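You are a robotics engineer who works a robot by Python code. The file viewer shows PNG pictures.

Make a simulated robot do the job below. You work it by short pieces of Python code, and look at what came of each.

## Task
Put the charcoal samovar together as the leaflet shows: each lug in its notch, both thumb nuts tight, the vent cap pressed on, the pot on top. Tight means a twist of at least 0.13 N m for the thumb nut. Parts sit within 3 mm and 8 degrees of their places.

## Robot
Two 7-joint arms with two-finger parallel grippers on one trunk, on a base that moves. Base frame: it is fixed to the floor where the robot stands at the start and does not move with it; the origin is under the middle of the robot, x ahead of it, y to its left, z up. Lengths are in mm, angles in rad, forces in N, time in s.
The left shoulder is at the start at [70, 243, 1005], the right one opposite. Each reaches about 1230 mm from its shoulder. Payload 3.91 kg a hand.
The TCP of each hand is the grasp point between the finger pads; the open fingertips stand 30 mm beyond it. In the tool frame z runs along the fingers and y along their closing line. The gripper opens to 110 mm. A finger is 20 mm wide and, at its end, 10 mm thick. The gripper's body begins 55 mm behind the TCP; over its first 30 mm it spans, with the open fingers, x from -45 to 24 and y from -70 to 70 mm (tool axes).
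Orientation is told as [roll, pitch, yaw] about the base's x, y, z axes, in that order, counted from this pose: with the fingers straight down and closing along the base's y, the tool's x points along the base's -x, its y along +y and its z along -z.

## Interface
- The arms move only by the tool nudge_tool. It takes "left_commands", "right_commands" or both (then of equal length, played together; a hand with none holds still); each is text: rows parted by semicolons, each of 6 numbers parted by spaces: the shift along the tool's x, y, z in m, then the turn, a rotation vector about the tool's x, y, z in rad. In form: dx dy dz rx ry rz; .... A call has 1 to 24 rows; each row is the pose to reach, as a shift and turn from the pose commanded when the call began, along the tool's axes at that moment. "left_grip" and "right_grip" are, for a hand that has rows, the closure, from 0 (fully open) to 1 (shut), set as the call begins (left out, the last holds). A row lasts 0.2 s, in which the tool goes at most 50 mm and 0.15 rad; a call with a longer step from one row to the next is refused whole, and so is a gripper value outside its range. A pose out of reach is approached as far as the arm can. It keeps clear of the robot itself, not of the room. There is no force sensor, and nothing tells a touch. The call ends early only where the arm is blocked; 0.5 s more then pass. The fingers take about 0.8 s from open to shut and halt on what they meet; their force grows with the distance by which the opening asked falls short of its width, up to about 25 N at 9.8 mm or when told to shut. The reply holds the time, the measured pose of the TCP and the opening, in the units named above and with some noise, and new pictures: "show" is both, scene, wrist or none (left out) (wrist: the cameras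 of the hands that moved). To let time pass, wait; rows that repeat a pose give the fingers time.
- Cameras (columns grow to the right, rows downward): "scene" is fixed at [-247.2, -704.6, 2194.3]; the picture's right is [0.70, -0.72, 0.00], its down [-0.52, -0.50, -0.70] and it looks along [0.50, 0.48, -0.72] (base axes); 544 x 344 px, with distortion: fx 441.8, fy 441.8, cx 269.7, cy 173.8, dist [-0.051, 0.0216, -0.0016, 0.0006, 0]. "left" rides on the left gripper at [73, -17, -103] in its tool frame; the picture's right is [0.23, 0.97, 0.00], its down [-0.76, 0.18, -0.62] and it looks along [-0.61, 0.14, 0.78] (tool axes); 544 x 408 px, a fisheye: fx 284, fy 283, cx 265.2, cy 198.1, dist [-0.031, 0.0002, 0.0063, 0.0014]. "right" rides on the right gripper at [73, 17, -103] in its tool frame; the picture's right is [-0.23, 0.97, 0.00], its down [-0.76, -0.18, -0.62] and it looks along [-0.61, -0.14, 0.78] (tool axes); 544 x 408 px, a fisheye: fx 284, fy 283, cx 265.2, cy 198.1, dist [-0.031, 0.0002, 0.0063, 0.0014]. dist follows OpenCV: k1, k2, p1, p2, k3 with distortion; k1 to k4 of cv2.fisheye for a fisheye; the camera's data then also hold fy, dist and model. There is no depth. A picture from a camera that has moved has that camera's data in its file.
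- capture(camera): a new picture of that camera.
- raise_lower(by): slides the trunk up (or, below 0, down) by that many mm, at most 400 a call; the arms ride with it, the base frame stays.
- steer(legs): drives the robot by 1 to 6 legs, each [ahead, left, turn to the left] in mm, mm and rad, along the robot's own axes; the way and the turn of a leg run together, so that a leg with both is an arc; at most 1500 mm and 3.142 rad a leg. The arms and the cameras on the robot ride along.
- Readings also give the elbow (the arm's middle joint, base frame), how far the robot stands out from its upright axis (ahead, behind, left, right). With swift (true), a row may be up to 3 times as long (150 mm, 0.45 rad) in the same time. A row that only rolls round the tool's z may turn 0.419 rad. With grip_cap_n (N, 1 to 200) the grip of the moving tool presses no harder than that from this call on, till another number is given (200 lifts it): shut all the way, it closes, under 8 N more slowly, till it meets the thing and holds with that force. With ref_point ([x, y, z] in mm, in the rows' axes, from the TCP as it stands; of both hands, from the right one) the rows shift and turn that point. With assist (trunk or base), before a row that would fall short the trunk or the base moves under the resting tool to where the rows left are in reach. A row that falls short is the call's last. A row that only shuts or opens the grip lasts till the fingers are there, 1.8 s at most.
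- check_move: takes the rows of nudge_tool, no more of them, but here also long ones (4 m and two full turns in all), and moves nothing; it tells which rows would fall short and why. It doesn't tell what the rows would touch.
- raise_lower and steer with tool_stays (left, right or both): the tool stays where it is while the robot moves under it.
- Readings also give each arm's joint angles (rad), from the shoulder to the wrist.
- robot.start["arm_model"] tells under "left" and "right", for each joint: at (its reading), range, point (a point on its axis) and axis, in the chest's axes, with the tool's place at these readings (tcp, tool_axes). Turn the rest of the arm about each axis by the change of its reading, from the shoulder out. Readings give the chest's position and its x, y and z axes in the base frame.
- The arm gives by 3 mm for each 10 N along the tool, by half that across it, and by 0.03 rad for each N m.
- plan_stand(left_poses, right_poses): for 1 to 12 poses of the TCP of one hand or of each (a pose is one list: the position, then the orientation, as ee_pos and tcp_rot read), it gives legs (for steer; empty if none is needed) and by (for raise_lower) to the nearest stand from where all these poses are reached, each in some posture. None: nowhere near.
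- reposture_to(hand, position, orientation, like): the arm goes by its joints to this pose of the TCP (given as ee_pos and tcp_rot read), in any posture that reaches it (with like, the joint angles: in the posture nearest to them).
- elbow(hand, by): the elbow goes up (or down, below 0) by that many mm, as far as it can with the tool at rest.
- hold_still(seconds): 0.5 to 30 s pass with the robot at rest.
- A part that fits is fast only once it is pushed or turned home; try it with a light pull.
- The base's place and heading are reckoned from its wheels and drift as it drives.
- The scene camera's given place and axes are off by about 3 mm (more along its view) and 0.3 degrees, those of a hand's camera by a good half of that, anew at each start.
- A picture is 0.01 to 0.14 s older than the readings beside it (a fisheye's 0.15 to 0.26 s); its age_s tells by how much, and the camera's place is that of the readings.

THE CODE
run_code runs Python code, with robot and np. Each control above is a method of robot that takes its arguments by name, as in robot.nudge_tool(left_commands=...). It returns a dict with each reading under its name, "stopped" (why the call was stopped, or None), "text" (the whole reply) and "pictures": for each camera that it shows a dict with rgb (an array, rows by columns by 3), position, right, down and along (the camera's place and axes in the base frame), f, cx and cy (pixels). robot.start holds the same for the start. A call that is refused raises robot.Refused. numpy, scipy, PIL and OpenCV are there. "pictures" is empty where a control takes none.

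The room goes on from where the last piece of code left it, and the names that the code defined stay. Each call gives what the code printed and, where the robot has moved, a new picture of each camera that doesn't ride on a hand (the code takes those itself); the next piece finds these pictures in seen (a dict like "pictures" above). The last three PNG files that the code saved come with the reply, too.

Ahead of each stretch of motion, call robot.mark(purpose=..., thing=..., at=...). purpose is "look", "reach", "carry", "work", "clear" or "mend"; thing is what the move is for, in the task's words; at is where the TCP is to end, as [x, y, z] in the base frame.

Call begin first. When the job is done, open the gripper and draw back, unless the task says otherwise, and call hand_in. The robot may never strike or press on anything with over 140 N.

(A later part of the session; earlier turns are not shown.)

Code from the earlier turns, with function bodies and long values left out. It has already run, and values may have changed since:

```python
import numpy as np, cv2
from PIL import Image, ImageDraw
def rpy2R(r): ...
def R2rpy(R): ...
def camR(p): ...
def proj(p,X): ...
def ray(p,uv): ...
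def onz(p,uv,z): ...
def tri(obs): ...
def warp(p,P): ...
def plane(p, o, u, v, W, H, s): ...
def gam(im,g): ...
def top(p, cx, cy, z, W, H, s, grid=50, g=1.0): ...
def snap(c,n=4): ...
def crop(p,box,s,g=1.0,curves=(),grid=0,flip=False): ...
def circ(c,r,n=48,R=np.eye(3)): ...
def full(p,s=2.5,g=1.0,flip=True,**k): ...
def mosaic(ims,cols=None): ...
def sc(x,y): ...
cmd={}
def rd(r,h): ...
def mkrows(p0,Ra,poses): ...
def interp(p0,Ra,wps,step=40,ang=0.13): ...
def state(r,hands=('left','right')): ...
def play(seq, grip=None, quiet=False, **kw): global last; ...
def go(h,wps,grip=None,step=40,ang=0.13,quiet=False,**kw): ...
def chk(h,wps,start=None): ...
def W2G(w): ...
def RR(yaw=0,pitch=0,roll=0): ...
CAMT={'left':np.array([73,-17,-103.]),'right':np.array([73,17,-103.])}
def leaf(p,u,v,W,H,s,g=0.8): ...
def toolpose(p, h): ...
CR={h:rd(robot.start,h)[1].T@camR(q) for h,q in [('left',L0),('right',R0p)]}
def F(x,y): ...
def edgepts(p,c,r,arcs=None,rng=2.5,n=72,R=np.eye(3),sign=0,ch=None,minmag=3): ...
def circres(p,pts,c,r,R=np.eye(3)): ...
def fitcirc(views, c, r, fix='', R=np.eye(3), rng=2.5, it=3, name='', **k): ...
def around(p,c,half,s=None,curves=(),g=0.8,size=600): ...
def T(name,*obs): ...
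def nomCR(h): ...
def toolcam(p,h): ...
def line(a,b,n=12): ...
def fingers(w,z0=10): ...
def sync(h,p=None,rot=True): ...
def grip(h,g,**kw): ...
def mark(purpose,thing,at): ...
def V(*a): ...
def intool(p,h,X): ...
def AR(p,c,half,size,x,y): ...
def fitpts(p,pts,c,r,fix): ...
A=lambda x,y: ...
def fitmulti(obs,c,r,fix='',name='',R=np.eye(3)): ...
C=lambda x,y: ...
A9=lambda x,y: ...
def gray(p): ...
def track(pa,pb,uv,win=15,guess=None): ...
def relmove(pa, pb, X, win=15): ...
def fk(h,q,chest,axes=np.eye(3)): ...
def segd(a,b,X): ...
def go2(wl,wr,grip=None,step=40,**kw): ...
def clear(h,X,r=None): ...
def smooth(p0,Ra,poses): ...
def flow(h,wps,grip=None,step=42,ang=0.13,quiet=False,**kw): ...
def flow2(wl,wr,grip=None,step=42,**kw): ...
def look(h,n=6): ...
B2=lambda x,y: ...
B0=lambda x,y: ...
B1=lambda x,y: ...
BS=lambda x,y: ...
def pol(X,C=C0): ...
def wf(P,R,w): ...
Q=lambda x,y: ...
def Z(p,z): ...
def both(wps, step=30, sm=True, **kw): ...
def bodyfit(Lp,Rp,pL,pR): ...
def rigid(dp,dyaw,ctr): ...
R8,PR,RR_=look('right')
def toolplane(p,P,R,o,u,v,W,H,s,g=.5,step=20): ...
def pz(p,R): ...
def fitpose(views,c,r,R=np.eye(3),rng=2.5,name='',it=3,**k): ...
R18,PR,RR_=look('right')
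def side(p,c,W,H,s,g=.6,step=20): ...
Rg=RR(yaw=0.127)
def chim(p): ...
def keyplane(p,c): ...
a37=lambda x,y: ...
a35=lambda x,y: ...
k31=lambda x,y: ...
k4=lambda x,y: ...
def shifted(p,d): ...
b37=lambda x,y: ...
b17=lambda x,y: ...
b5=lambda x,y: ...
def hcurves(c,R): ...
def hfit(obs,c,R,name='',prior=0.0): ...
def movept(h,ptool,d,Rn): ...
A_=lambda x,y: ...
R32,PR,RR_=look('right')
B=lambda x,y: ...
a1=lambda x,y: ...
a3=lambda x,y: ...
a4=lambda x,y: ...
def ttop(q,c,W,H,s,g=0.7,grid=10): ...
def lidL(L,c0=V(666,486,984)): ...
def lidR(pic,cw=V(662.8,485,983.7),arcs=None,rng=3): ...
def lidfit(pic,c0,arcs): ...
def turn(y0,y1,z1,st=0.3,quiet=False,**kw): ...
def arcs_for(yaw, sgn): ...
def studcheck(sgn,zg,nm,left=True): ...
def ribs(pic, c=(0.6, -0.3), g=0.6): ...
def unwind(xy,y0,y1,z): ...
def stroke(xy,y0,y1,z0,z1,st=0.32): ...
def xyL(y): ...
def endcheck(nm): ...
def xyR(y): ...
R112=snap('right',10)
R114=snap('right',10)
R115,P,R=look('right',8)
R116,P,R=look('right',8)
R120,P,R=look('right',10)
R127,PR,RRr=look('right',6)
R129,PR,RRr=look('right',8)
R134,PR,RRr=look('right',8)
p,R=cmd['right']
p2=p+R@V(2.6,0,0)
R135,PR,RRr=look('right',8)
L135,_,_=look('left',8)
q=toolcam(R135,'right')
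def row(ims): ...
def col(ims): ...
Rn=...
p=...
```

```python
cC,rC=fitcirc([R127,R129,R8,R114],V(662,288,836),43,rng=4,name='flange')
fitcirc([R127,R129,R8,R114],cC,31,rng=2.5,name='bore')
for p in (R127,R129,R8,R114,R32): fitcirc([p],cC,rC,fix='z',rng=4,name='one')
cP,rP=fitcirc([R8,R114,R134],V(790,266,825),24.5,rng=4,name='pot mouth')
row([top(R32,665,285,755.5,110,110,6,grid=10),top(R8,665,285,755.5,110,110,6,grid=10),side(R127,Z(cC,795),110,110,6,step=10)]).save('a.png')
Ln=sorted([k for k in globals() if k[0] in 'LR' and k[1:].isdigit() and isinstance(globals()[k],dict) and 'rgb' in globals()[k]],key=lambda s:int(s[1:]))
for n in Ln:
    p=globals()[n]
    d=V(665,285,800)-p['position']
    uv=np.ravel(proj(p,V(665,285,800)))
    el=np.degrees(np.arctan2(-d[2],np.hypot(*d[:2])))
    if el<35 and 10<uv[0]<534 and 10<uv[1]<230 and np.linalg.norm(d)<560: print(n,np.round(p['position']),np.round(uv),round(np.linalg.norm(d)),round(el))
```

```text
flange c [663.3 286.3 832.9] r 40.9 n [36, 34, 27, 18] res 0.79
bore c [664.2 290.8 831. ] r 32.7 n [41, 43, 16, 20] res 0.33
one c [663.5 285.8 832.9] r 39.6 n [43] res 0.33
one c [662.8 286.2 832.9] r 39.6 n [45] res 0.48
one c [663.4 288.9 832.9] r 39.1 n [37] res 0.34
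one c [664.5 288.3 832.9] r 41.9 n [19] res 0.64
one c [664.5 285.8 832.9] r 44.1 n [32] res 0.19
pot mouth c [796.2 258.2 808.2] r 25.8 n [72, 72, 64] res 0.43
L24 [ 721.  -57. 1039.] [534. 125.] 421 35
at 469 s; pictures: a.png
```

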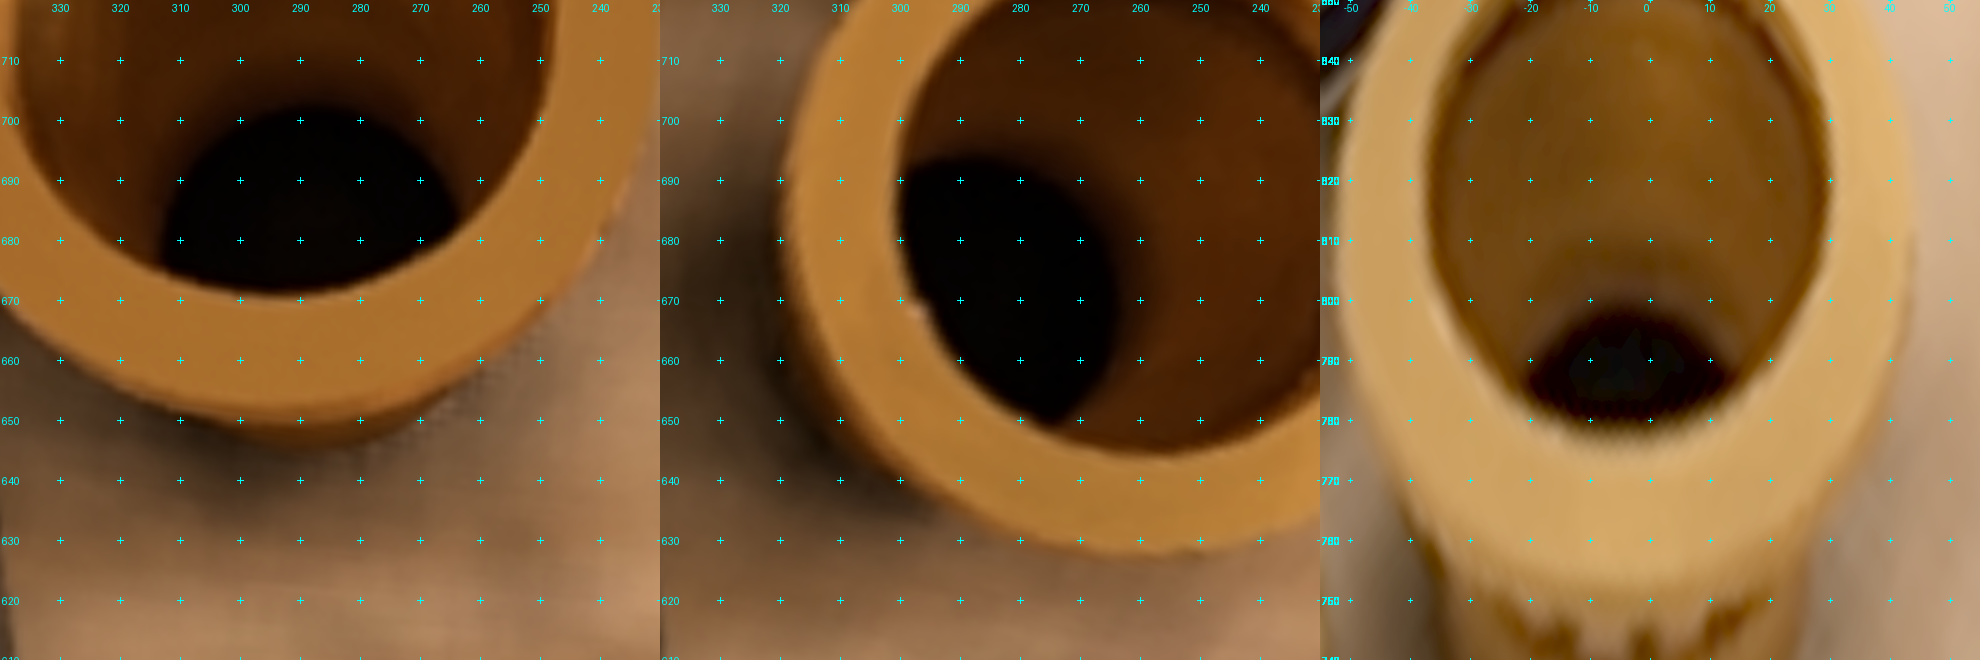

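```python
cC,rC=fitcirc([R127,R129,R114,R116,R120,R112,R134],V(664,290,831),32.7,rng=3,name='bore')
fitcirc([R127,R129,R114,R116,R120,R112],cC,45,rng=3,name='flange',fix='z')
cP,rP=fitcirc([R114,R134,R115,R116,R112,R120],V(793,262,812),25.5,rng=4,name='pot mouth')
fitcirc([R114,R134,R115,R116,R112,R120],cP,31,rng=2.5,name='pot rim',fix='z')
col([row([top(p,cC[0],cC[1],cC[2],120,120,5,grid=10) for p in (R127,R114,R120)]),row([top(p,cP[0],cP[1],cP[2],200,200,3,grid=20) for p in (R134,R114,R120)])]).save('a.png')
print(R120['position'])
```

```text
bore c [665.5 290.2 827.9] r 33.6 n [72, 72, 12, 11, 72, 14, 35] res 0.33
flange c [665.6 290.5 827.9] r 46.6 n [63, 63, 18, 14, 59, 10] res 0.43
pot mouth c [794.9 262.1 814.7] r 25.2 n [72, 43, 57, 61, 72, 35] res 0.47
pot rim c [795.2 262.2 814.7] r 31.6 n [57, 28, 53, 50, 52, 36] res 0.41
[ 535.3  487.8 1156.9]
at 469 s; pictures: a.png
```

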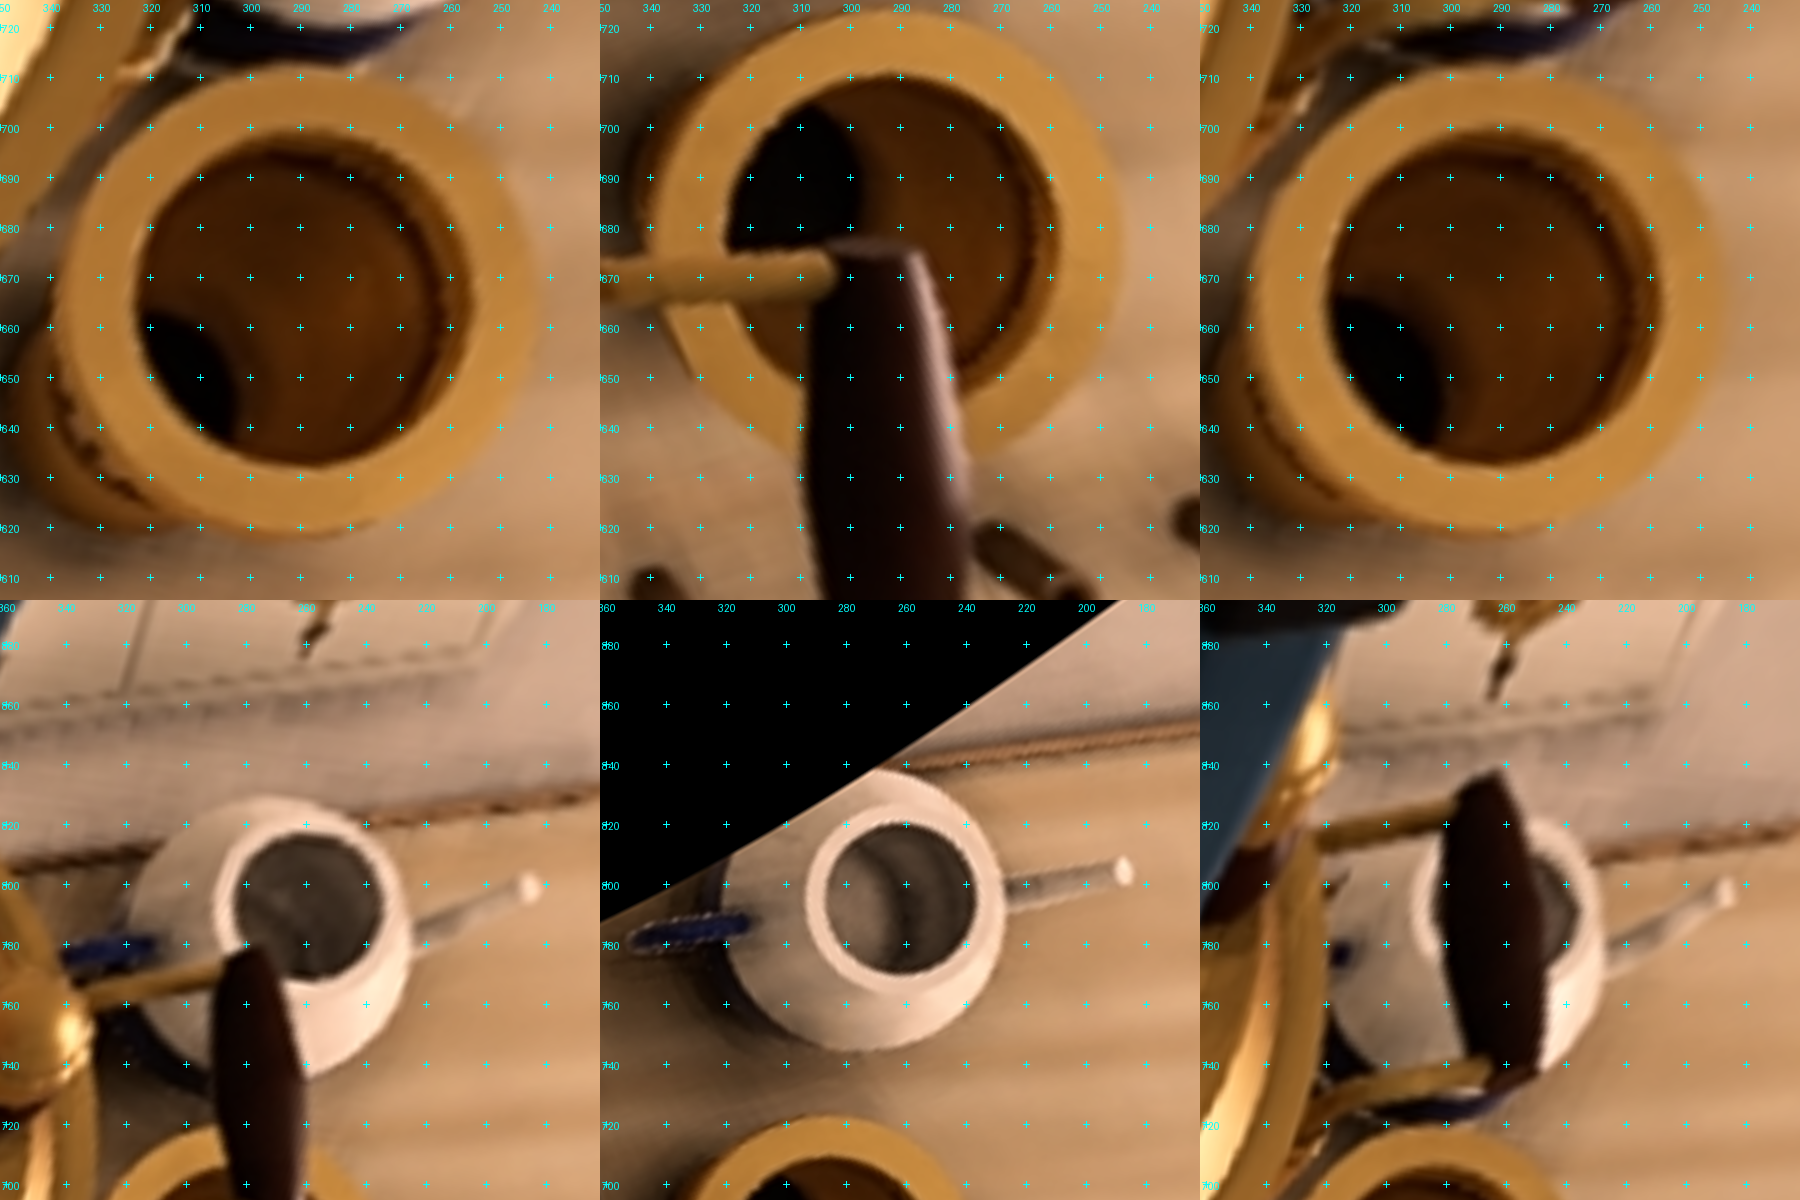

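```python
rays=[]
for n,c0 in (('R127',(665.5,290)),('R129',(665.5,290)),('R120',(665.5,290.5)),('R114',(678,291.5)),('R116',(671,288)),('R115',(670,288)),('R113',(676,291)),('R63',(674,291)),('R32',(665,286)),('R8',(664,288)),('R12',(664,288))):
    p=globals()[n]
    try:
        c,r=fitcirc([p],V(*c0,828),33.3,fix='z',rng=4,name=n)
        rays.append((n,p['position'],c,r))
    except Exception as e: print(n,e)
for z in (828,822,816,810,804):
    print(z,[ (n,)+tuple(np.round((o+(c-o)*(o[2]-z)/(o[2]-828))[:2],1).tolist())+(round(float(r*(o[2]-z)/(o[2]-828)),1),) for n,o,c,r in rays])
```

```text
R127 c [665.6 289.5 828. ] r 33.7 n [72] res 0.10
R129 c [665.1 290.3 828. ] r 33.6 n [72] res 0.09
R120 c [665.9 291.4 828. ] r 33.6 n [72] res 0.10
R114 c [676.7 291.9 828. ] r 33.7 n [61] res 0.11
R116 c [671.7 292.4 828. ] r 33.7 n [44] res 0.16
R115 c [670.  293.6 828. ] r 33.3 n [40] res 0.15
R113 c [671.2 290.3 828. ] r 37.5 n [28] res 0.38
R63 c [671.9 286.  828. ] r 31.7 n [23] res 0.37
R32 c [669.9 285.9 828. ] r 32.7 n [46] res 0.34
R8 c [666.3 293.1 828. ] r 33.4 n [72] res 0.10
R12 c [667.8 289.4 828. ] r 34.1 n [72] res 0.10
828 [('R127', 665.6, 289.5, 33.7), ('R129', 665.1, 290.3, 33.6), ('R120', 665.9, 291.4, 33.6), ('R114', 676.7, 291.9, 33.7), ('R116', 671.7, 292.4, 33.7), ('R115', 670.0, 293.6, 33.3), ('R113', 671.2, 290.3, 37.5), ('R63', 671.9, 286.0, 31.7), ('R32', 669.9, 285.9, 32.7), ('R8', 666.3, 293.1, 33.4), ('R12', 667.8, 289.4, 34.1)]
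822 [('R127', 668.2, 285.4, 34.4), ('R129', 667.5, 286.6, 34.2), ('R120', 668.3, 287.8, 34.2), ('R114', 675.4, 288.8, 34.4), ('R116', 672.5, 289.2, 34.5), ('R115', 671.2, 290.5, 34.0), ('R113', 670.5, 286.4, 38.3), ('R63', 671.8, 282.1, 32.3), ('R32', 673.7, 286.5, 33.7), ('R8', 668.0, 290.2, 34.2), ('R12', 669.1, 286.9, 34.8)]
816 [('R127', 670.8, 281.4, 35.1), ('R129', 669.9, 282.9, 34.8), ('R120', 670.6, 284.2, 34.8), ('R114', 674.2, 285.8, 35.1), ('R116', 673.3, 286.0, 35.3), ('R115', 672.4, 287.3, 34.8), ('R113', 669.8, 282.6, 39.0), ('R63', 671.7, 278.2, 32.9), ('R32', 677.5, 287.0, 34.8), ('R8', 669.7, 287.3, 35.0), ('R12', 670.5, 284.5, 35.4)]
810 [('R127', 673.5, 277.4, 35.8), ('R129', 672.3, 279.2, 35.5), ('R120', 673.0, 280.7, 35.4), ('R114', 672.9, 282.7, 35.7), ('R116', 674.1, 282.8, 36.0), ('R115', 673.6, 284.2, 35.6), ('R113', 669.1, 278.7, 39.7), ('R63', 671.5, 274.4, 33.4), ('R32', 681.3, 287.6, 35.8), ('R8', 671.4, 284.3, 35.8), ('R12', 671.8, 282.1, 36.1)]
804 [('R127', 676.1, 273.4, 36.4), ('R129', 674.7, 275.5, 36.1), ('R120', 675.4, 277.1, 36.0), ('R114', 671.7, 279.7, 36.4), ('R116', 674.9, 279.6, 36.8), ('R115', 674.8, 281.1, 36.3), ('R113', 668.4, 274.8, 40.5), ('R63', 671.4, 270.5, 34.0), ('R32', 685.1, 288.2, 36.9), ('R8', 673.2, 281.4, 36.5), ('R12', 673.2, 279.6, 36.8)]
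at 469 s; pictures: none, as the robot has not moved
```

```python
Rc=RR(-1.444,0.5)
Cc=V(672.5,283,810)
gC=Cc-Rc@V(1.4,0,12)
hovC=gC+V(0,-8,45)
from scipy.spatial.transform import Rotation as Rot, Slerp
sl=Slerp([0,1],Rot.from_matrix([Rg,Rc]))
wps=[(Z(p2,1100),Rg),(V(660,410,1112),sl(0.28).as_matrix()),(V(660,270,1050),sl(0.75).as_matrix()),(V(668,245,940),Rc),(hovC,Rc)]
print(gC,hovC)
print(chk('right',wps))
```

```text
[673.38288653 276.07432645 819.85979499] [673.38288653 268.07432645 864.85979499]
every row is in reach
{'stopped': None, 'text': 'every row is in reach', 'every row is in reach': '', 'pictures': {}}
at 469 s; pictures: scene
```

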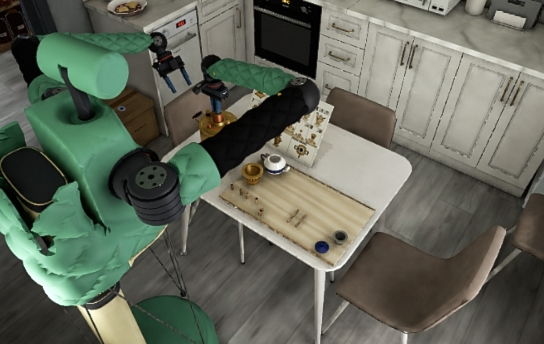

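```python
play({'right':[(Z(p2,z),Rg) for z in (1071.5,1070.3)]},quiet=True)
mark('clear','damper cap',Z(p2,1100))
play({'right':[(Z(p2,z),Rg) for z in (1070.3,1070.3,1071,1085,1100)]},{'right':W2G(60)},grip_cap_n=200)
R136,PR,RRr=look('right',4)
mark('reach','crown',hovC)
flow('right',wps[1:],grip=0.0)
robot.hold_still(seconds=0.5)
R137,PR,RRr=look('right',8); L137,_,_=look('left',8)
print(PR)
full(R137,s=2).save('a.png')
side(L137,V(664,485,1030),80,70,12,step=10).save('c.png')
top(R137,672,283,813,130,130,7,grid=10).save('b.png')
```

```text
right pos [ 662.4  483.9 1101.1] rpy [-0.001  0.001  0.123] w 59.5 | dev [-0.  -0.3  1.1] [-0.001  0.001 -0.004] | q [ 1.66  0.09 -1.79  1.67 -1.51  1.35 -1.7 ] elb [ 608.  -12. 1398.]
t 471.9 chest [11.7, 250.1, 1359.8] stopped None
right pos [674.  268.1 864.3] rpy [-1.000e-03  5.010e-01 -1.448e+00] w 109.8 | dev [ 0.6  0.  -0.6] [ 0.001  0.001 -0.004] | q [ 1.28  0.59 -1.83  1.8  -1.66  0.77 -0.53] elb [ 522. -266. 1219.]
t 475.7 chest [11.4, 247.0, 1360.9] stopped None
[673.98327767 269.0006064  864.16948348]
at 476 s; pictures: scene, a.png, c.png, b.png
```

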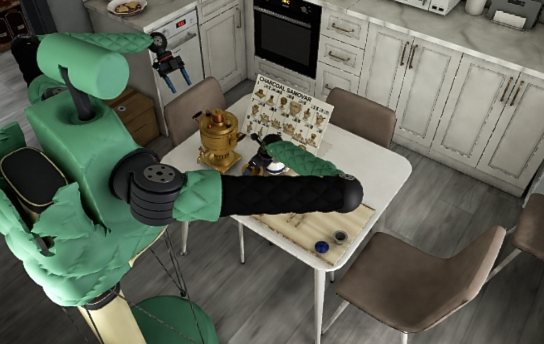

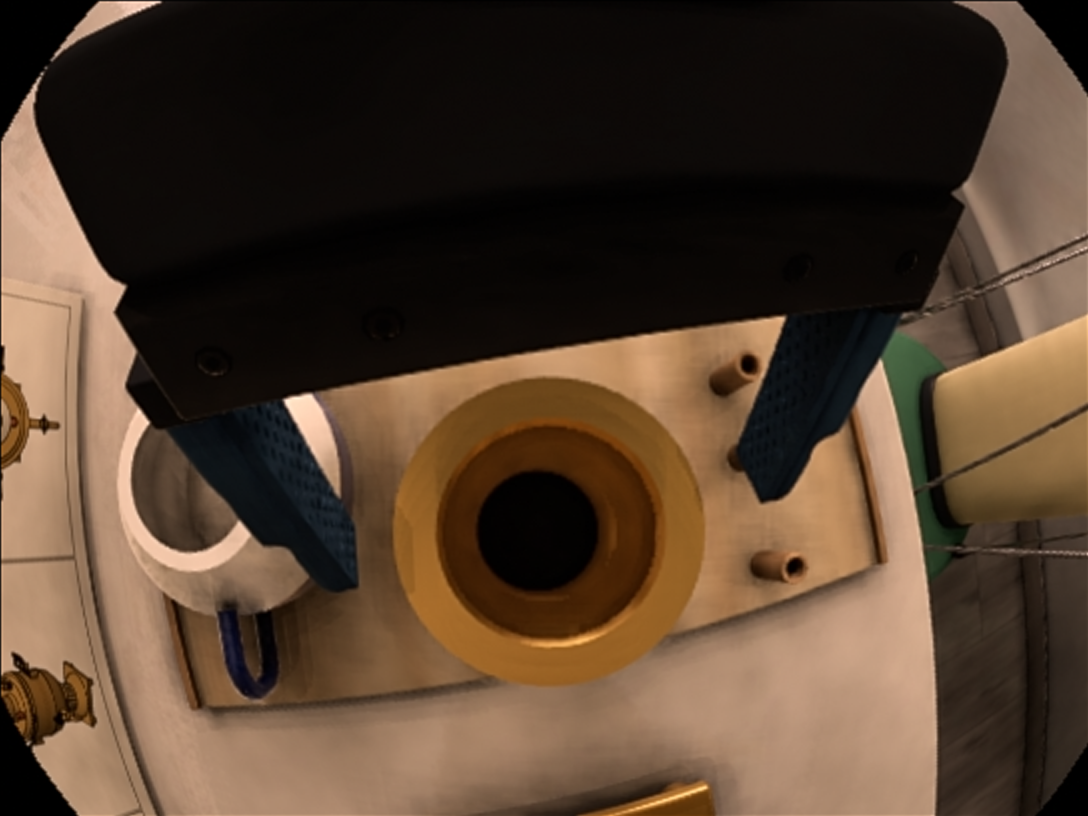

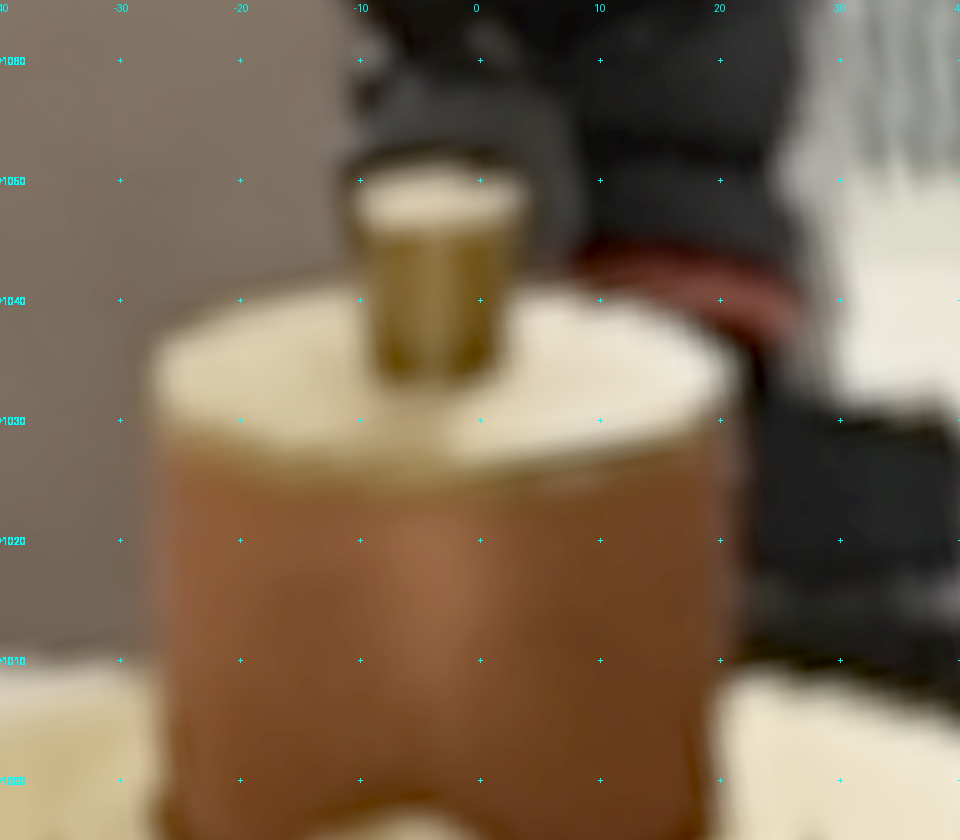

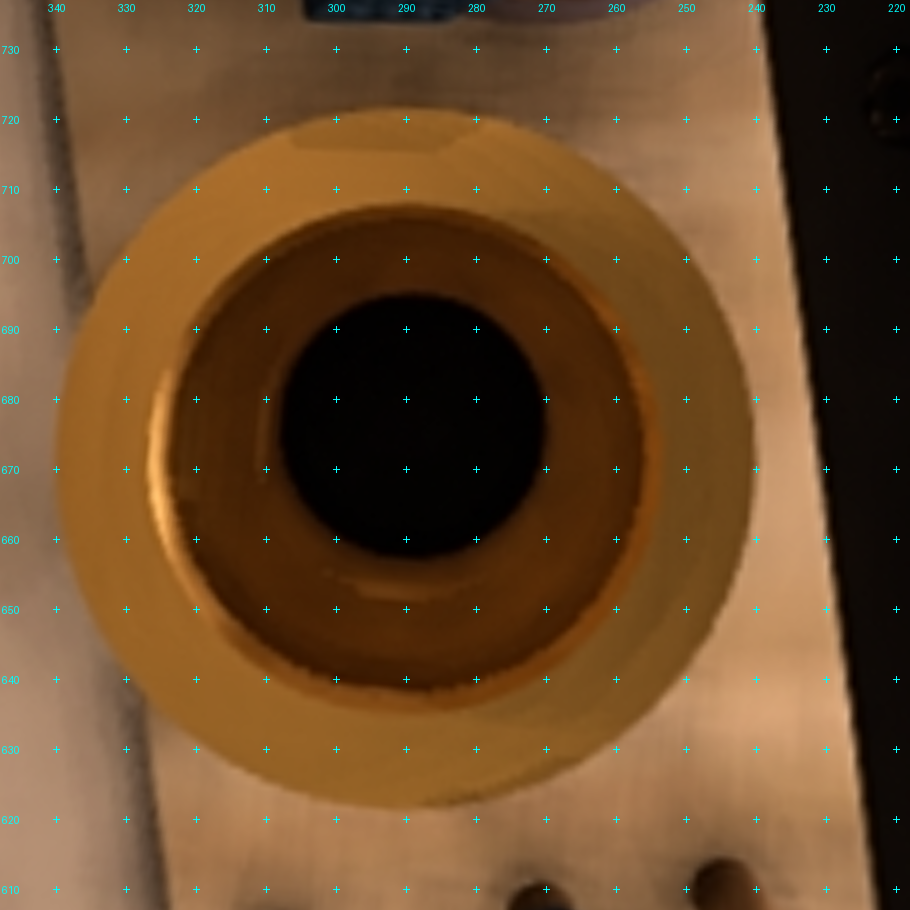

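```python
c1,r1=fitcirc([R137],V(671.7,290,813),49.8,fix='z',rng=2,name='flange')
c2,r2=fitcirc([R137],V(671.7,290,813),36.3,fix='z',rng=1.2,name='bore')
c3,r3=fitcirc([R137],V(671,289,755.5),25,fix='z',rng=3,name='foot')
o=R137['position']; print(o)
for z in (826,822,818,814):
    k=(o[2]-z)/(o[2]-813); print(z,np.round((o+(c1-o)*k)[:2],1),round(r1*k,1),round(r2*k,1))
cC,rC=fitcirc([R137,R127,R129,R120,R114,R116],V(671.5,288,820),34.7,rng=3,name='bore')
print(fitcirc([(R137,[(0,180)]),R114,R134,R112],V(795,264,815),25.2,rng=3,name='pot mouth'))
around(R137,V(795,275,795),80,size=800).save('a.png')
```

```text
flange c [671.4 290.1 813. ] r 50.1 n [71] res 0.11
bore c [671.4 290.  813. ] r 36.5 n [69] res 0.20
foot c [671.9 290.3 755.5] r 25.3 n [72] res 0.10
[689.1 285.3 989.6]
826 [672.7 289.7] 46.4 33.9
822 [672.3 289.9] 47.6 34.7
818 [671.9 290. ] 48.7 35.5
814 [671.5 290.1] 49.8 36.3
bore c [672.1 288.5 820.3] r 34.2 n [54, 32, 28, 37, 37, 44] res 0.57
pot mouth c [796.1 257.4 808.5] r 25.7 n [6, 72, 67, 72] res 0.33
(array([796.10610253, 257.36695307, 808.48567321]), np.float64(25.67609645859609))
at 476 s; pictures: a.png
```

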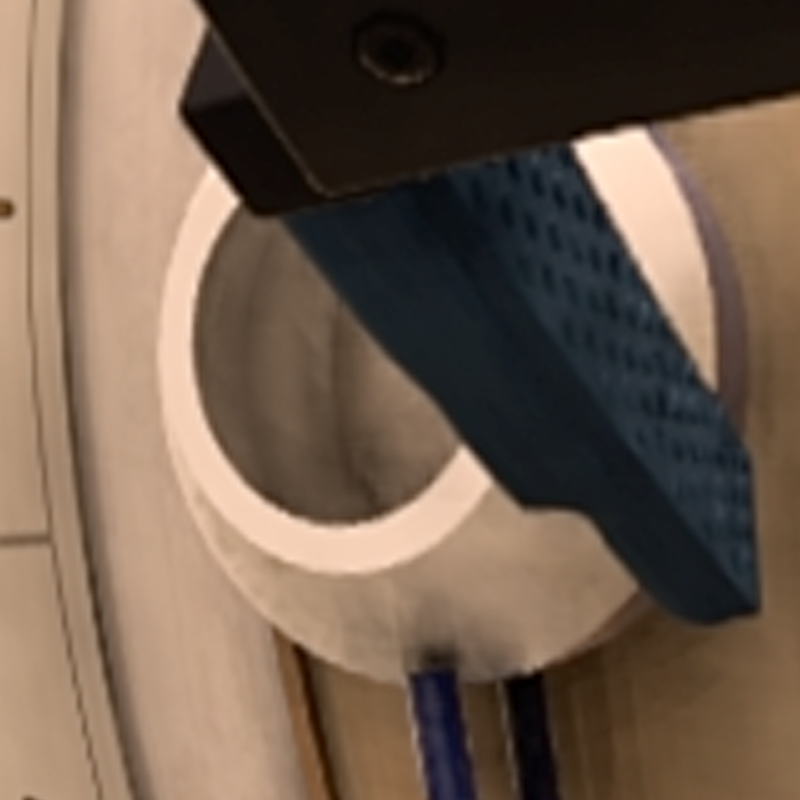

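```python
Cc=V(672.1,289.9,818)
t=intool(R137,'right',Cc); p,R=cmd['right']
gC=p+R@(t-V(1.4,0,12)); print(t,gC)
mark('reach','crown',gC)
go('right',[(gC+V(0,-3,20),Rc,14),(gC,Rc,9)])
robot.hold_still(seconds=0.5)
R138,PR,RRr=look('right',8)
print(PR)
full(R138,s=2).save('a.png')
c4,r4=fitcirc([R138],V(672,290,821),47.8,fix='z',rng=3,name='flange')
c5,r5=fitcirc([R138],V(672,290,755.5),25.3,fix='z',rng=3,name='foot')
o2=R138['position']
# depth from the change of scale
h1=o[2]-813; h2=o2[2]-821
a1=r1/h1; a2=r4/h2
zt=(a2*o2[2]-a1*o[2])/(a2-a1); print('top z',zt,'r',a2*(o2[2]-zt))
print('tool',intool(R138,'right',c4))
```

```text
[-3.89838258  0.77721978 50.55839332] [672.40419605 281.89764676 828.48144148]
right pos [672.5 282.3 829.3] rpy [-0.003  0.501 -1.445] w 109.8 | dev [0.1 0.4 0.8] [0.001 0.003 0.   ] | q [ 1.25  0.55 -1.85  1.74 -1.68  0.74 -0.53] elb [ 525. -248. 1198.]
t 477.5 chest [12.7, 247.3, 1359.0] stopped None
[673.77178698 282.58702737 829.30996764]
flange c [672.8 289.  821. ] r 48.2 n [51] res 0.12
foot c [672.5 289.1 755.5] r 25.5 n [72] res 0.10
top z 826.0584779669871 r 46.40543708067882
tool [ 1.71862079 -0.12846867 10.42732396]
at 478 s; pictures: scene, a.png
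```

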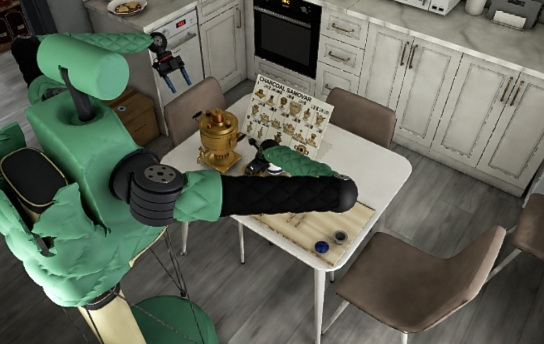

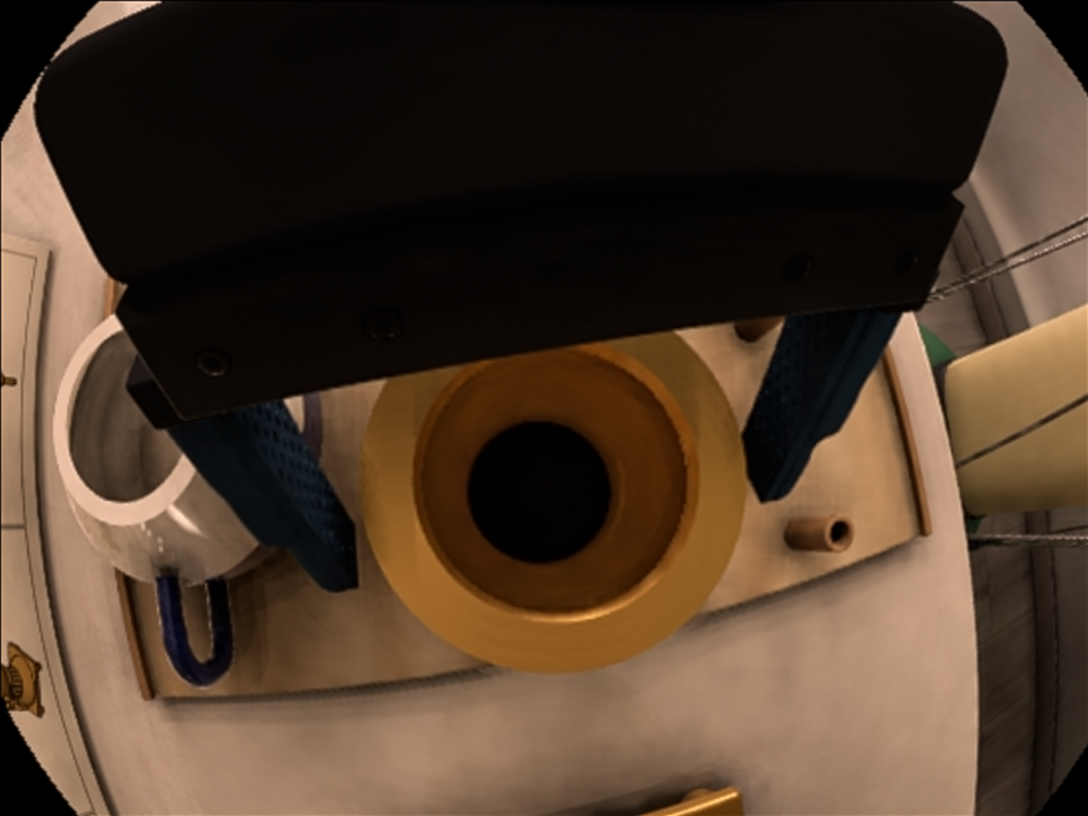

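```python
play({'right':[(gC,Rc)]*4},{'right':1.0},grip_cap_n=200)
R139,PR,RRr=look('right',6)
print(PR)
c4,r4=fitcirc([R139],V(672.8,289,823),47.4,fix='z',rng=2.5,name='flange')
c5,r5=fitcirc([R139],V(672.5,289,755.5),25.3,fix='z',rng=3,name='foot')
full(R139,s=2).save('a.png')
```

```text
right pos [672.9 281.3 829.5] rpy [-0.003  0.5   -1.445] w 95.5 | dev [ 0.5 -0.6  1. ] [-0.     0.003  0.   ] | q [ 1.25  0.55 -1.85  1.74 -1.68  0.74 -0.54] elb [ 530. -248. 1196.]
t 479.4 chest [12.0, 247.0, 1358.8] stopped None
[674.16366824 282.4887097  829.63614175]
flange c [673.4 288.9 823. ] r 47.6 n [51] res 0.10
foot c [672.8 288.8 755.5] r 25.5 n [72] res 0.10
at 479 s; pictures: scene, a.png
```

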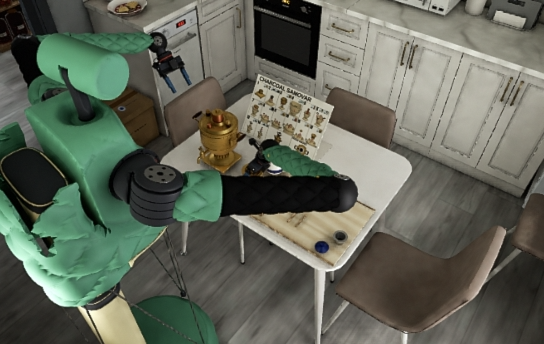

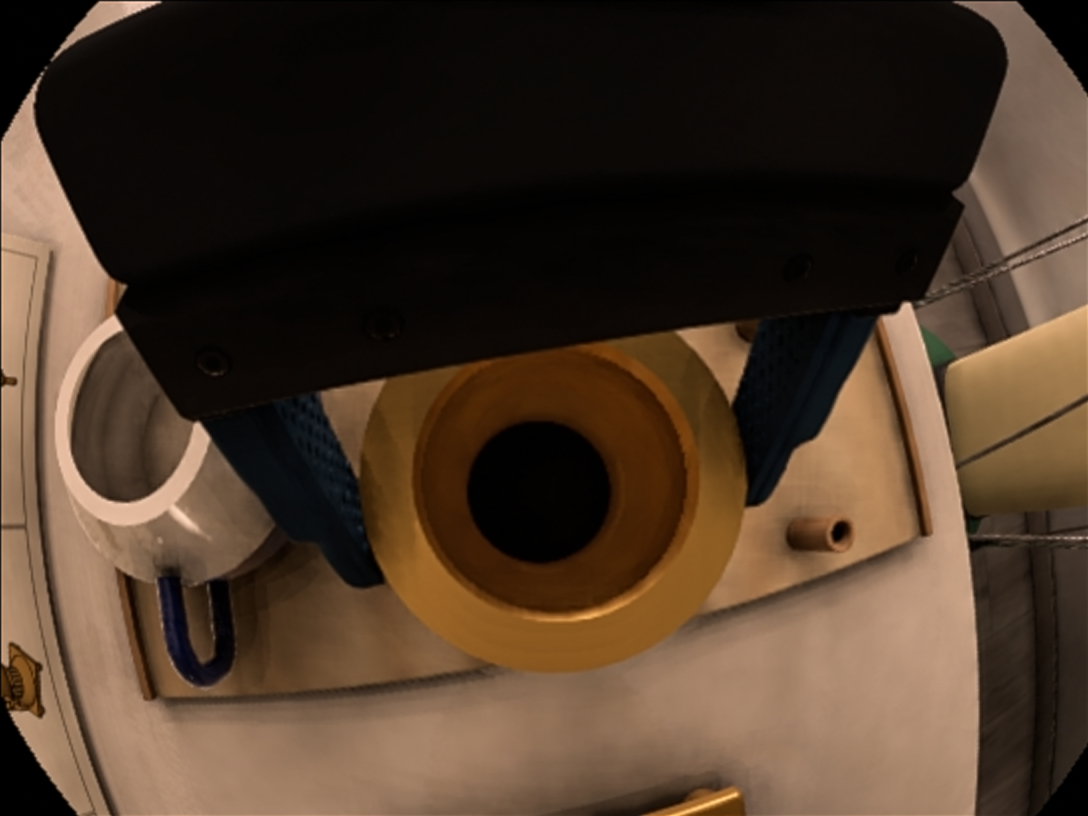

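```python
q0=toolcam(R139,'right')
top0=intool(R139,'right',V(673.2,288.9,821)); foot0=intool(R139,'right',V(672.8,288.8,755.5))
nrm=(top0-foot0)/np.linalg.norm(top0-foot0)
print(top0,foot0)
hov=V(663,478,1136)
mark('carry','crown',hov)
play({'right':[(gC+V(0,-y,z),Rc) for y,z in ((0,4),(1,12),(3,26))]})
R140,PR,RRr=look('right',5)
dz=PR[2]-829.6
c4,r4=fitcirc([R140],V(673.2,288.9-3,821+dz),48.2,fix='z',rng=3,name='flange')
c5,r5=fitcirc([R140],V(672.8,288.8-3,755.5+dz),25.5,fix='z',rng=3,name='foot')
print(intool(R140,'right',c4),intool(R140,'right',c5))
full(R140,s=2).save('a.png')
```

```text
[ 1.52646979 -0.12127578 10.6897814 ] [-30.03251938  -0.32524382  68.08672034]
right pos [672.2 278.7 854.2] rpy [-0.002  0.5   -1.447] w 95.5 | dev [-0.2 -0.2 -0.3] [-0.     0.002 -0.002] | q [ 1.27  0.56 -1.84  1.78 -1.67  0.76 -0.52] elb [ 527. -256. 1210.]
t 480.5 chest [12.1, 246.9, 1358.8] stopped None
flange c [673.7 283.6 844.5] r 48.3 n [52] res 0.11
foot c [673.4 283.6 779. ] r 25.4 n [70] res 0.19
[ 1.39610366 -0.12850229 10.56075555] [-29.96002455  -0.25271037  68.06826986]
at 480 s; pictures: scene, a.png
```

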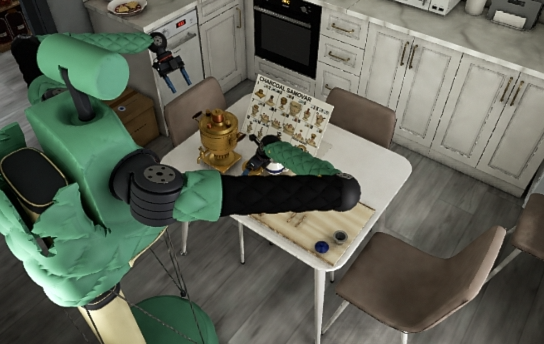

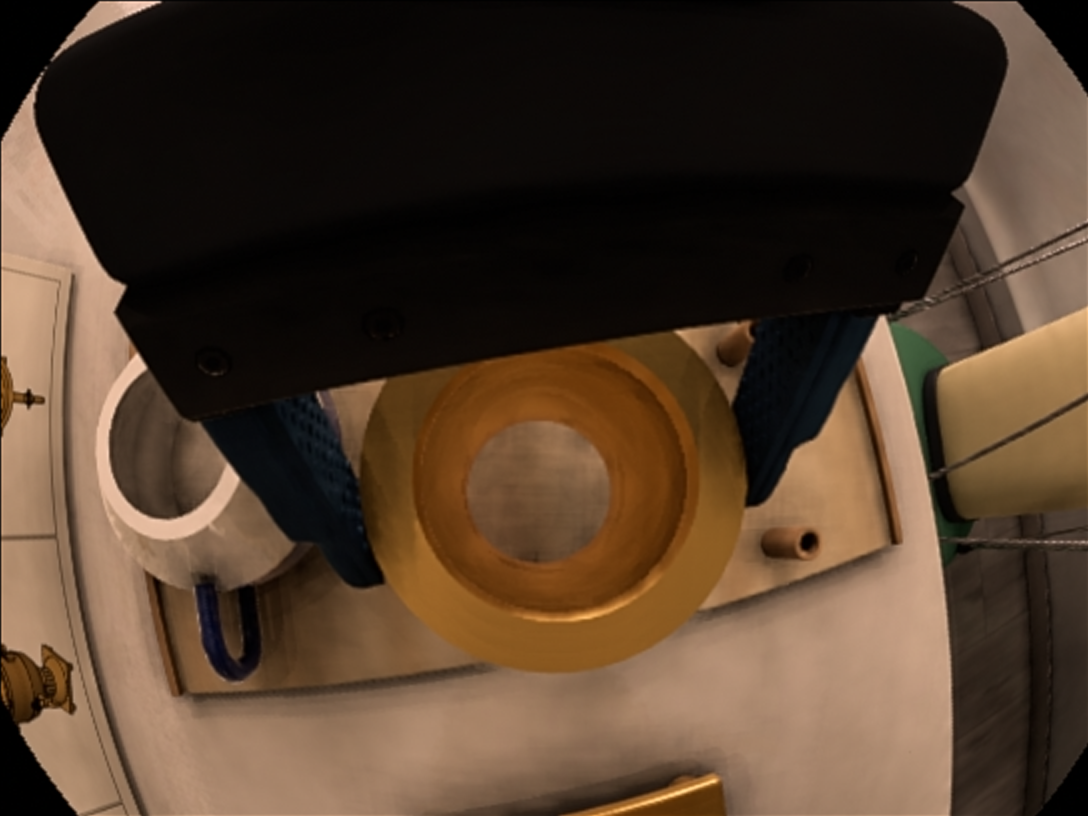

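```python
hov=V(662.5,477.5,1134)
wps=[(V(671,268,910),Rc),(V(667,264,1020),Rc),(V(664,300,1110),Rc),(V(663,400,1148),Rc),(V(662.5,466,1144),Rc),(hov,Rc)]
c=robot.check_move if False else chk('right',wps)
flow('right',wps,step=38)
robot.hold_still(seconds=0.6)
R141,PR,RRr=look('right',8); L141,_,_=look('left',8)
print(PR)
full(R141,s=2).save('a.png')
side(L141,V(664,485,1050),120,110,8,step=10).save('c.png')
```

```text
every row is in reach
right pos [ 662.4  477.9 1135. ] rpy [ 0.002  0.502 -1.445] w 95.5 | dev [-0.1  0.4  1. ] [ 0.002 -0.001 -0.002] | q [ 1.57  0.28 -1.68  1.8  -1.5   0.96 -0.21] elb [ 601. -111. 1365.]
t 483.8 chest [13.2, 248.4, 1364.0] stopped None
[ 662.38768162  477.56370779 1133.61319202]
at 484 s; pictures: scene, a.png, c.png
```

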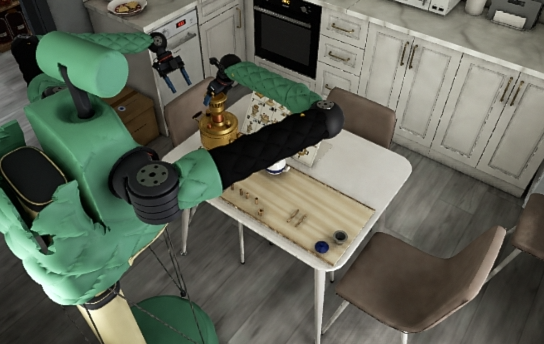

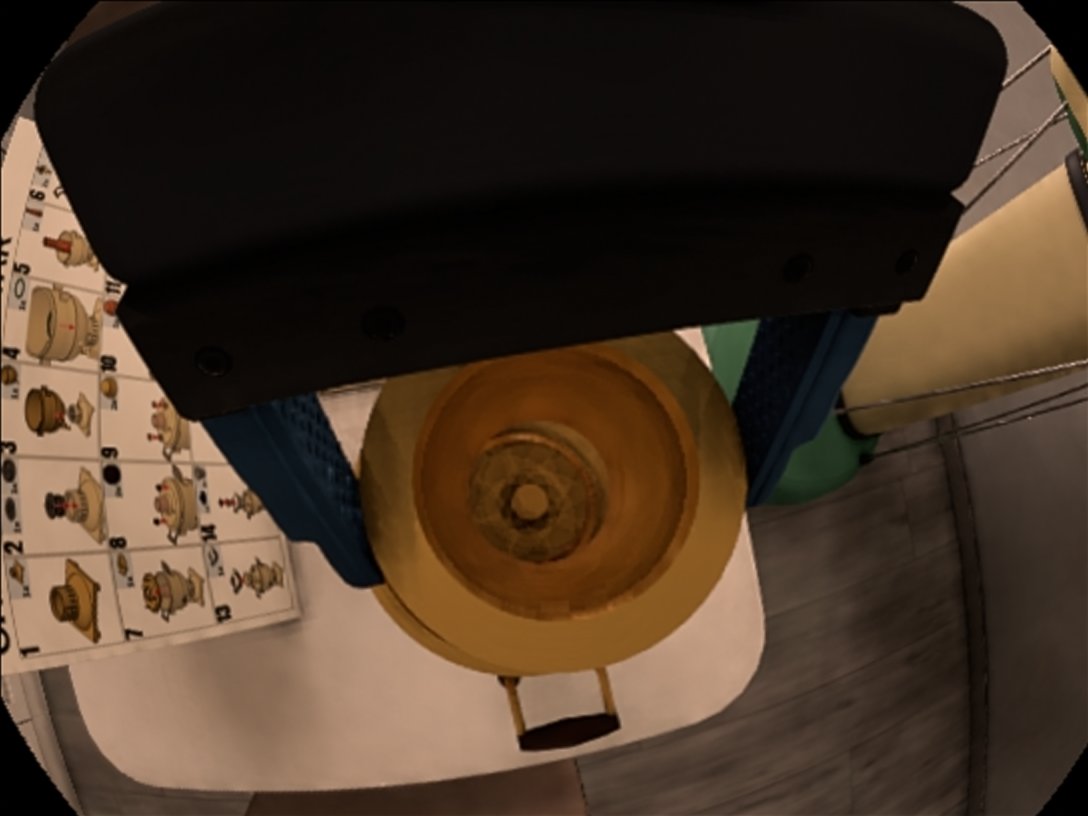

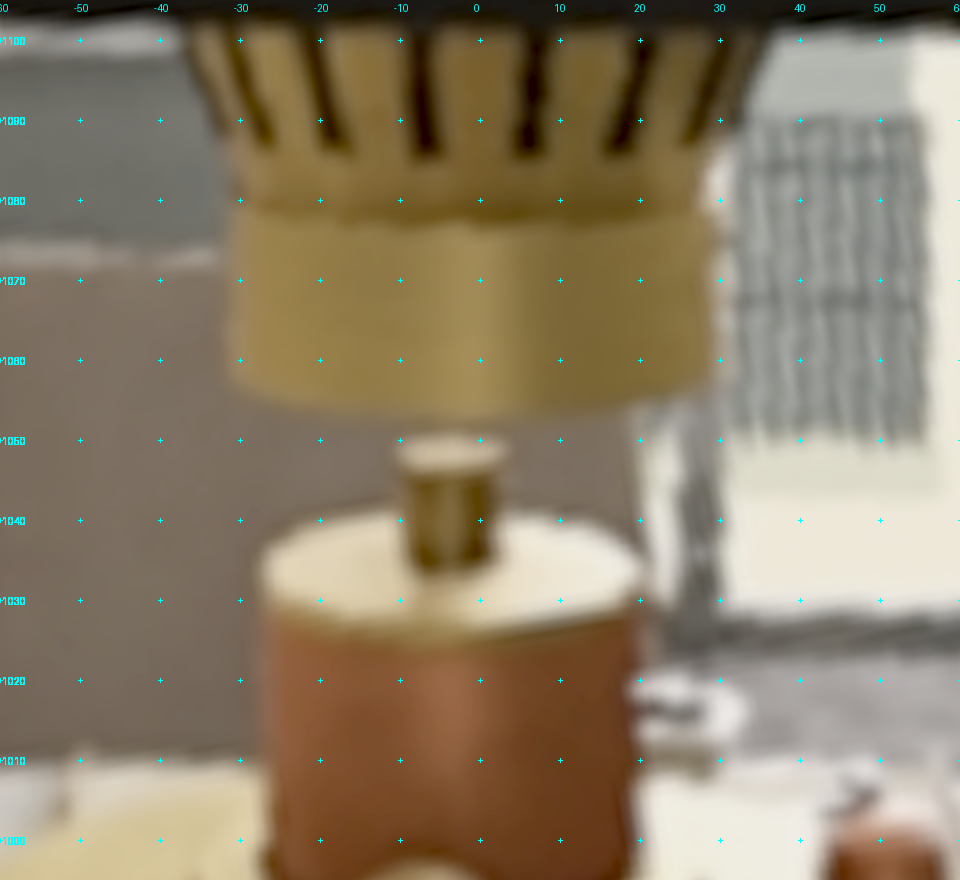

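```python
Pp=R141['position']
def tool2base(p,h,X):
    Rt=np.column_stack([p['right'],p['down'],p['along']])@CR[h].T
    return p['position']+Rt@(np.asarray(X)-CAMT[h])
ft=tool2base(R141,'right',foot0); tp=tool2base(R141,'right',top0); print(ft,tp)
a=fitcirc([R141],tp,48.2,fix='z',rng=1.5,name='flange')
b=fitcirc([R141],ft,25.4,fix='z',rng=1.5,name='foot')
c=fitcirc([R141],V(665,486,1049),6.5,fix='z',rng=2.5,name='post')
d=fitcirc([R141],V(665,486,1035),23.1,fix='z',rng=2,name='disc')
row([top(R141,664,485,1035,70,70,12,grid=10,g=.6),top(R141,664,485,ft[2],70,70,12,grid=10,g=.6)]).save('a.png')
```

```text
[ 661.22424857  483.79813087 1059.47234304] [ 661.44994975  483.96732381 1124.97129744]
flange c [ 661.5  483.9 1125. ] r 48.3 n [51] res 0.11
foot c [ 661.2  483.9 1059.5] r 25.3 n [58] res 0.20
post c [ 664.3  487.  1049. ] r 6.6 n [72] res 0.11
disc c [ 664.1  485.2 1035. ] r 23.3 n [54] res 0.46
at 484 s; pictures: a.png
```

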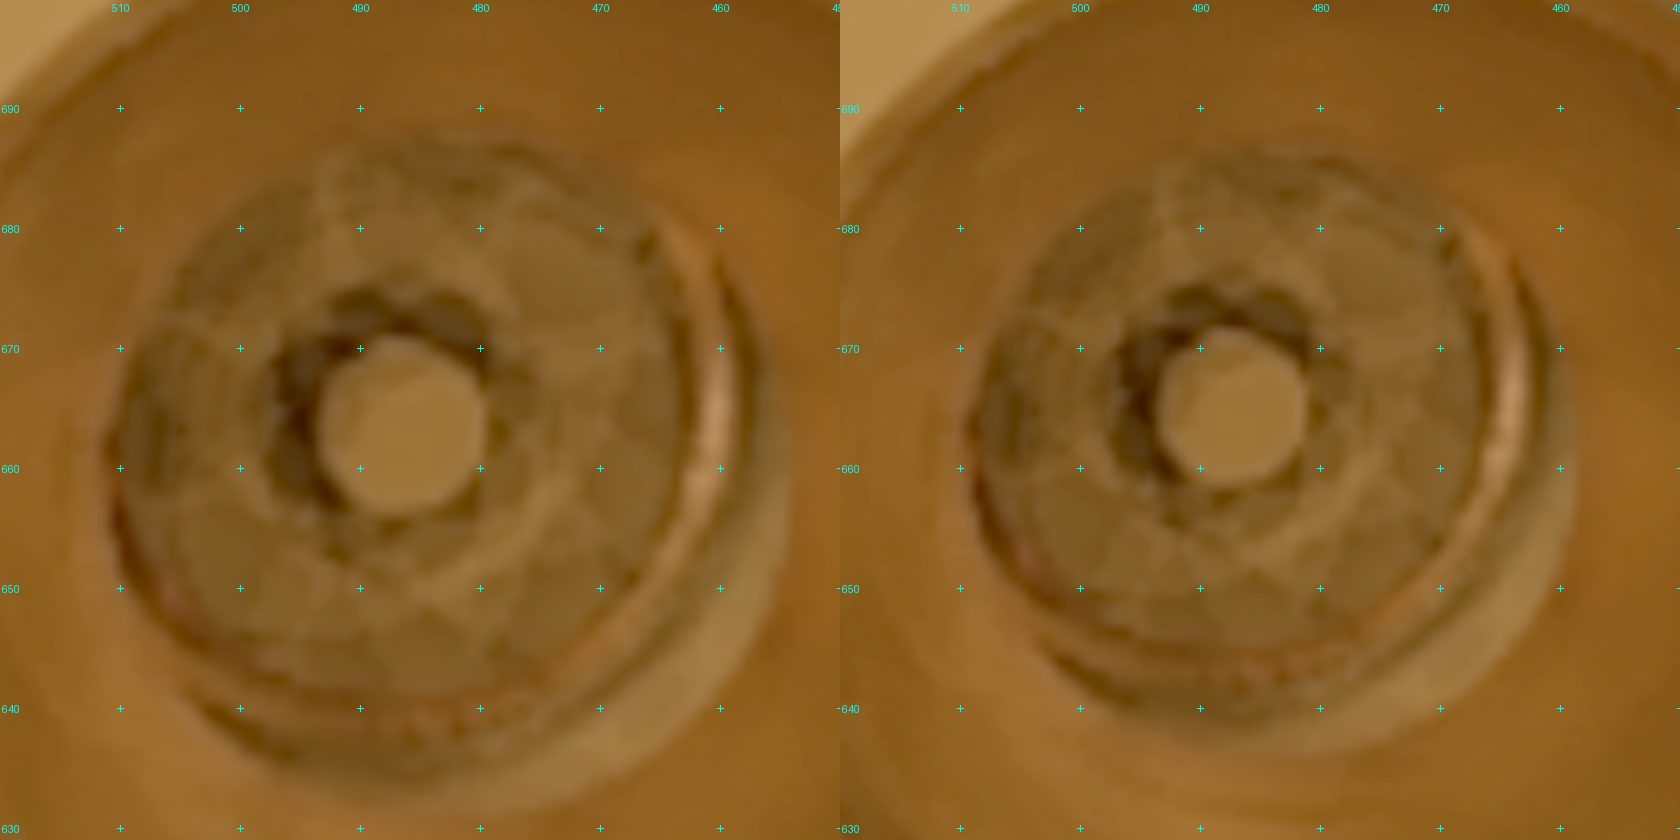

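```python
p3=cmd['right'][0]+V(2.8,2.7,0)
mark('carry','crown',Z(p3,1070))
play({'right':[(Z(p3,z),Rc) for z in (1128,1121,1114)]})
robot.hold_still(seconds=0.5)
R142,PR,RRr=look('right',8); L142,_,_=look('left',8)
ft=tool2base(R142,'right',foot0); print(PR,ft)
b=fitcirc([R142],ft,25.4,fix='z',rng=1.5,name='foot')
c=fitcirc([R142],V(664.3,487,1049),6.5,fix='z',rng=2.5,name='post')
row([top(R142,664,485,1036,70,70,12,grid=10,g=.6),side(L142,V(664,485,1035),80,70,12,step=10)]).save('a.png')
```

```text
right pos [ 666.5  482.1 1113.3] rpy [ 0.     0.502 -1.445] w 95.5 | dev [ 1.2  1.9 -0.7] [ 0.002  0.    -0.001] | q [ 1.55  0.27 -1.7   1.78 -1.52  0.95 -0.22] elb [ 600. -109. 1349.]
t 485.3 chest [13.3, 248.7, 1364.0] stopped None
[ 665.69386207  482.6188974  1113.11722445] [ 664.49177638  488.86815942 1038.97613499]
foot c [ 664.8  489.  1039. ] r 25.5 n [62] res 0.21
post c [ 664.7  488.4 1049. ] r 6.6 n [72] res 0.11
at 486 s; pictures: scene, a.png
```

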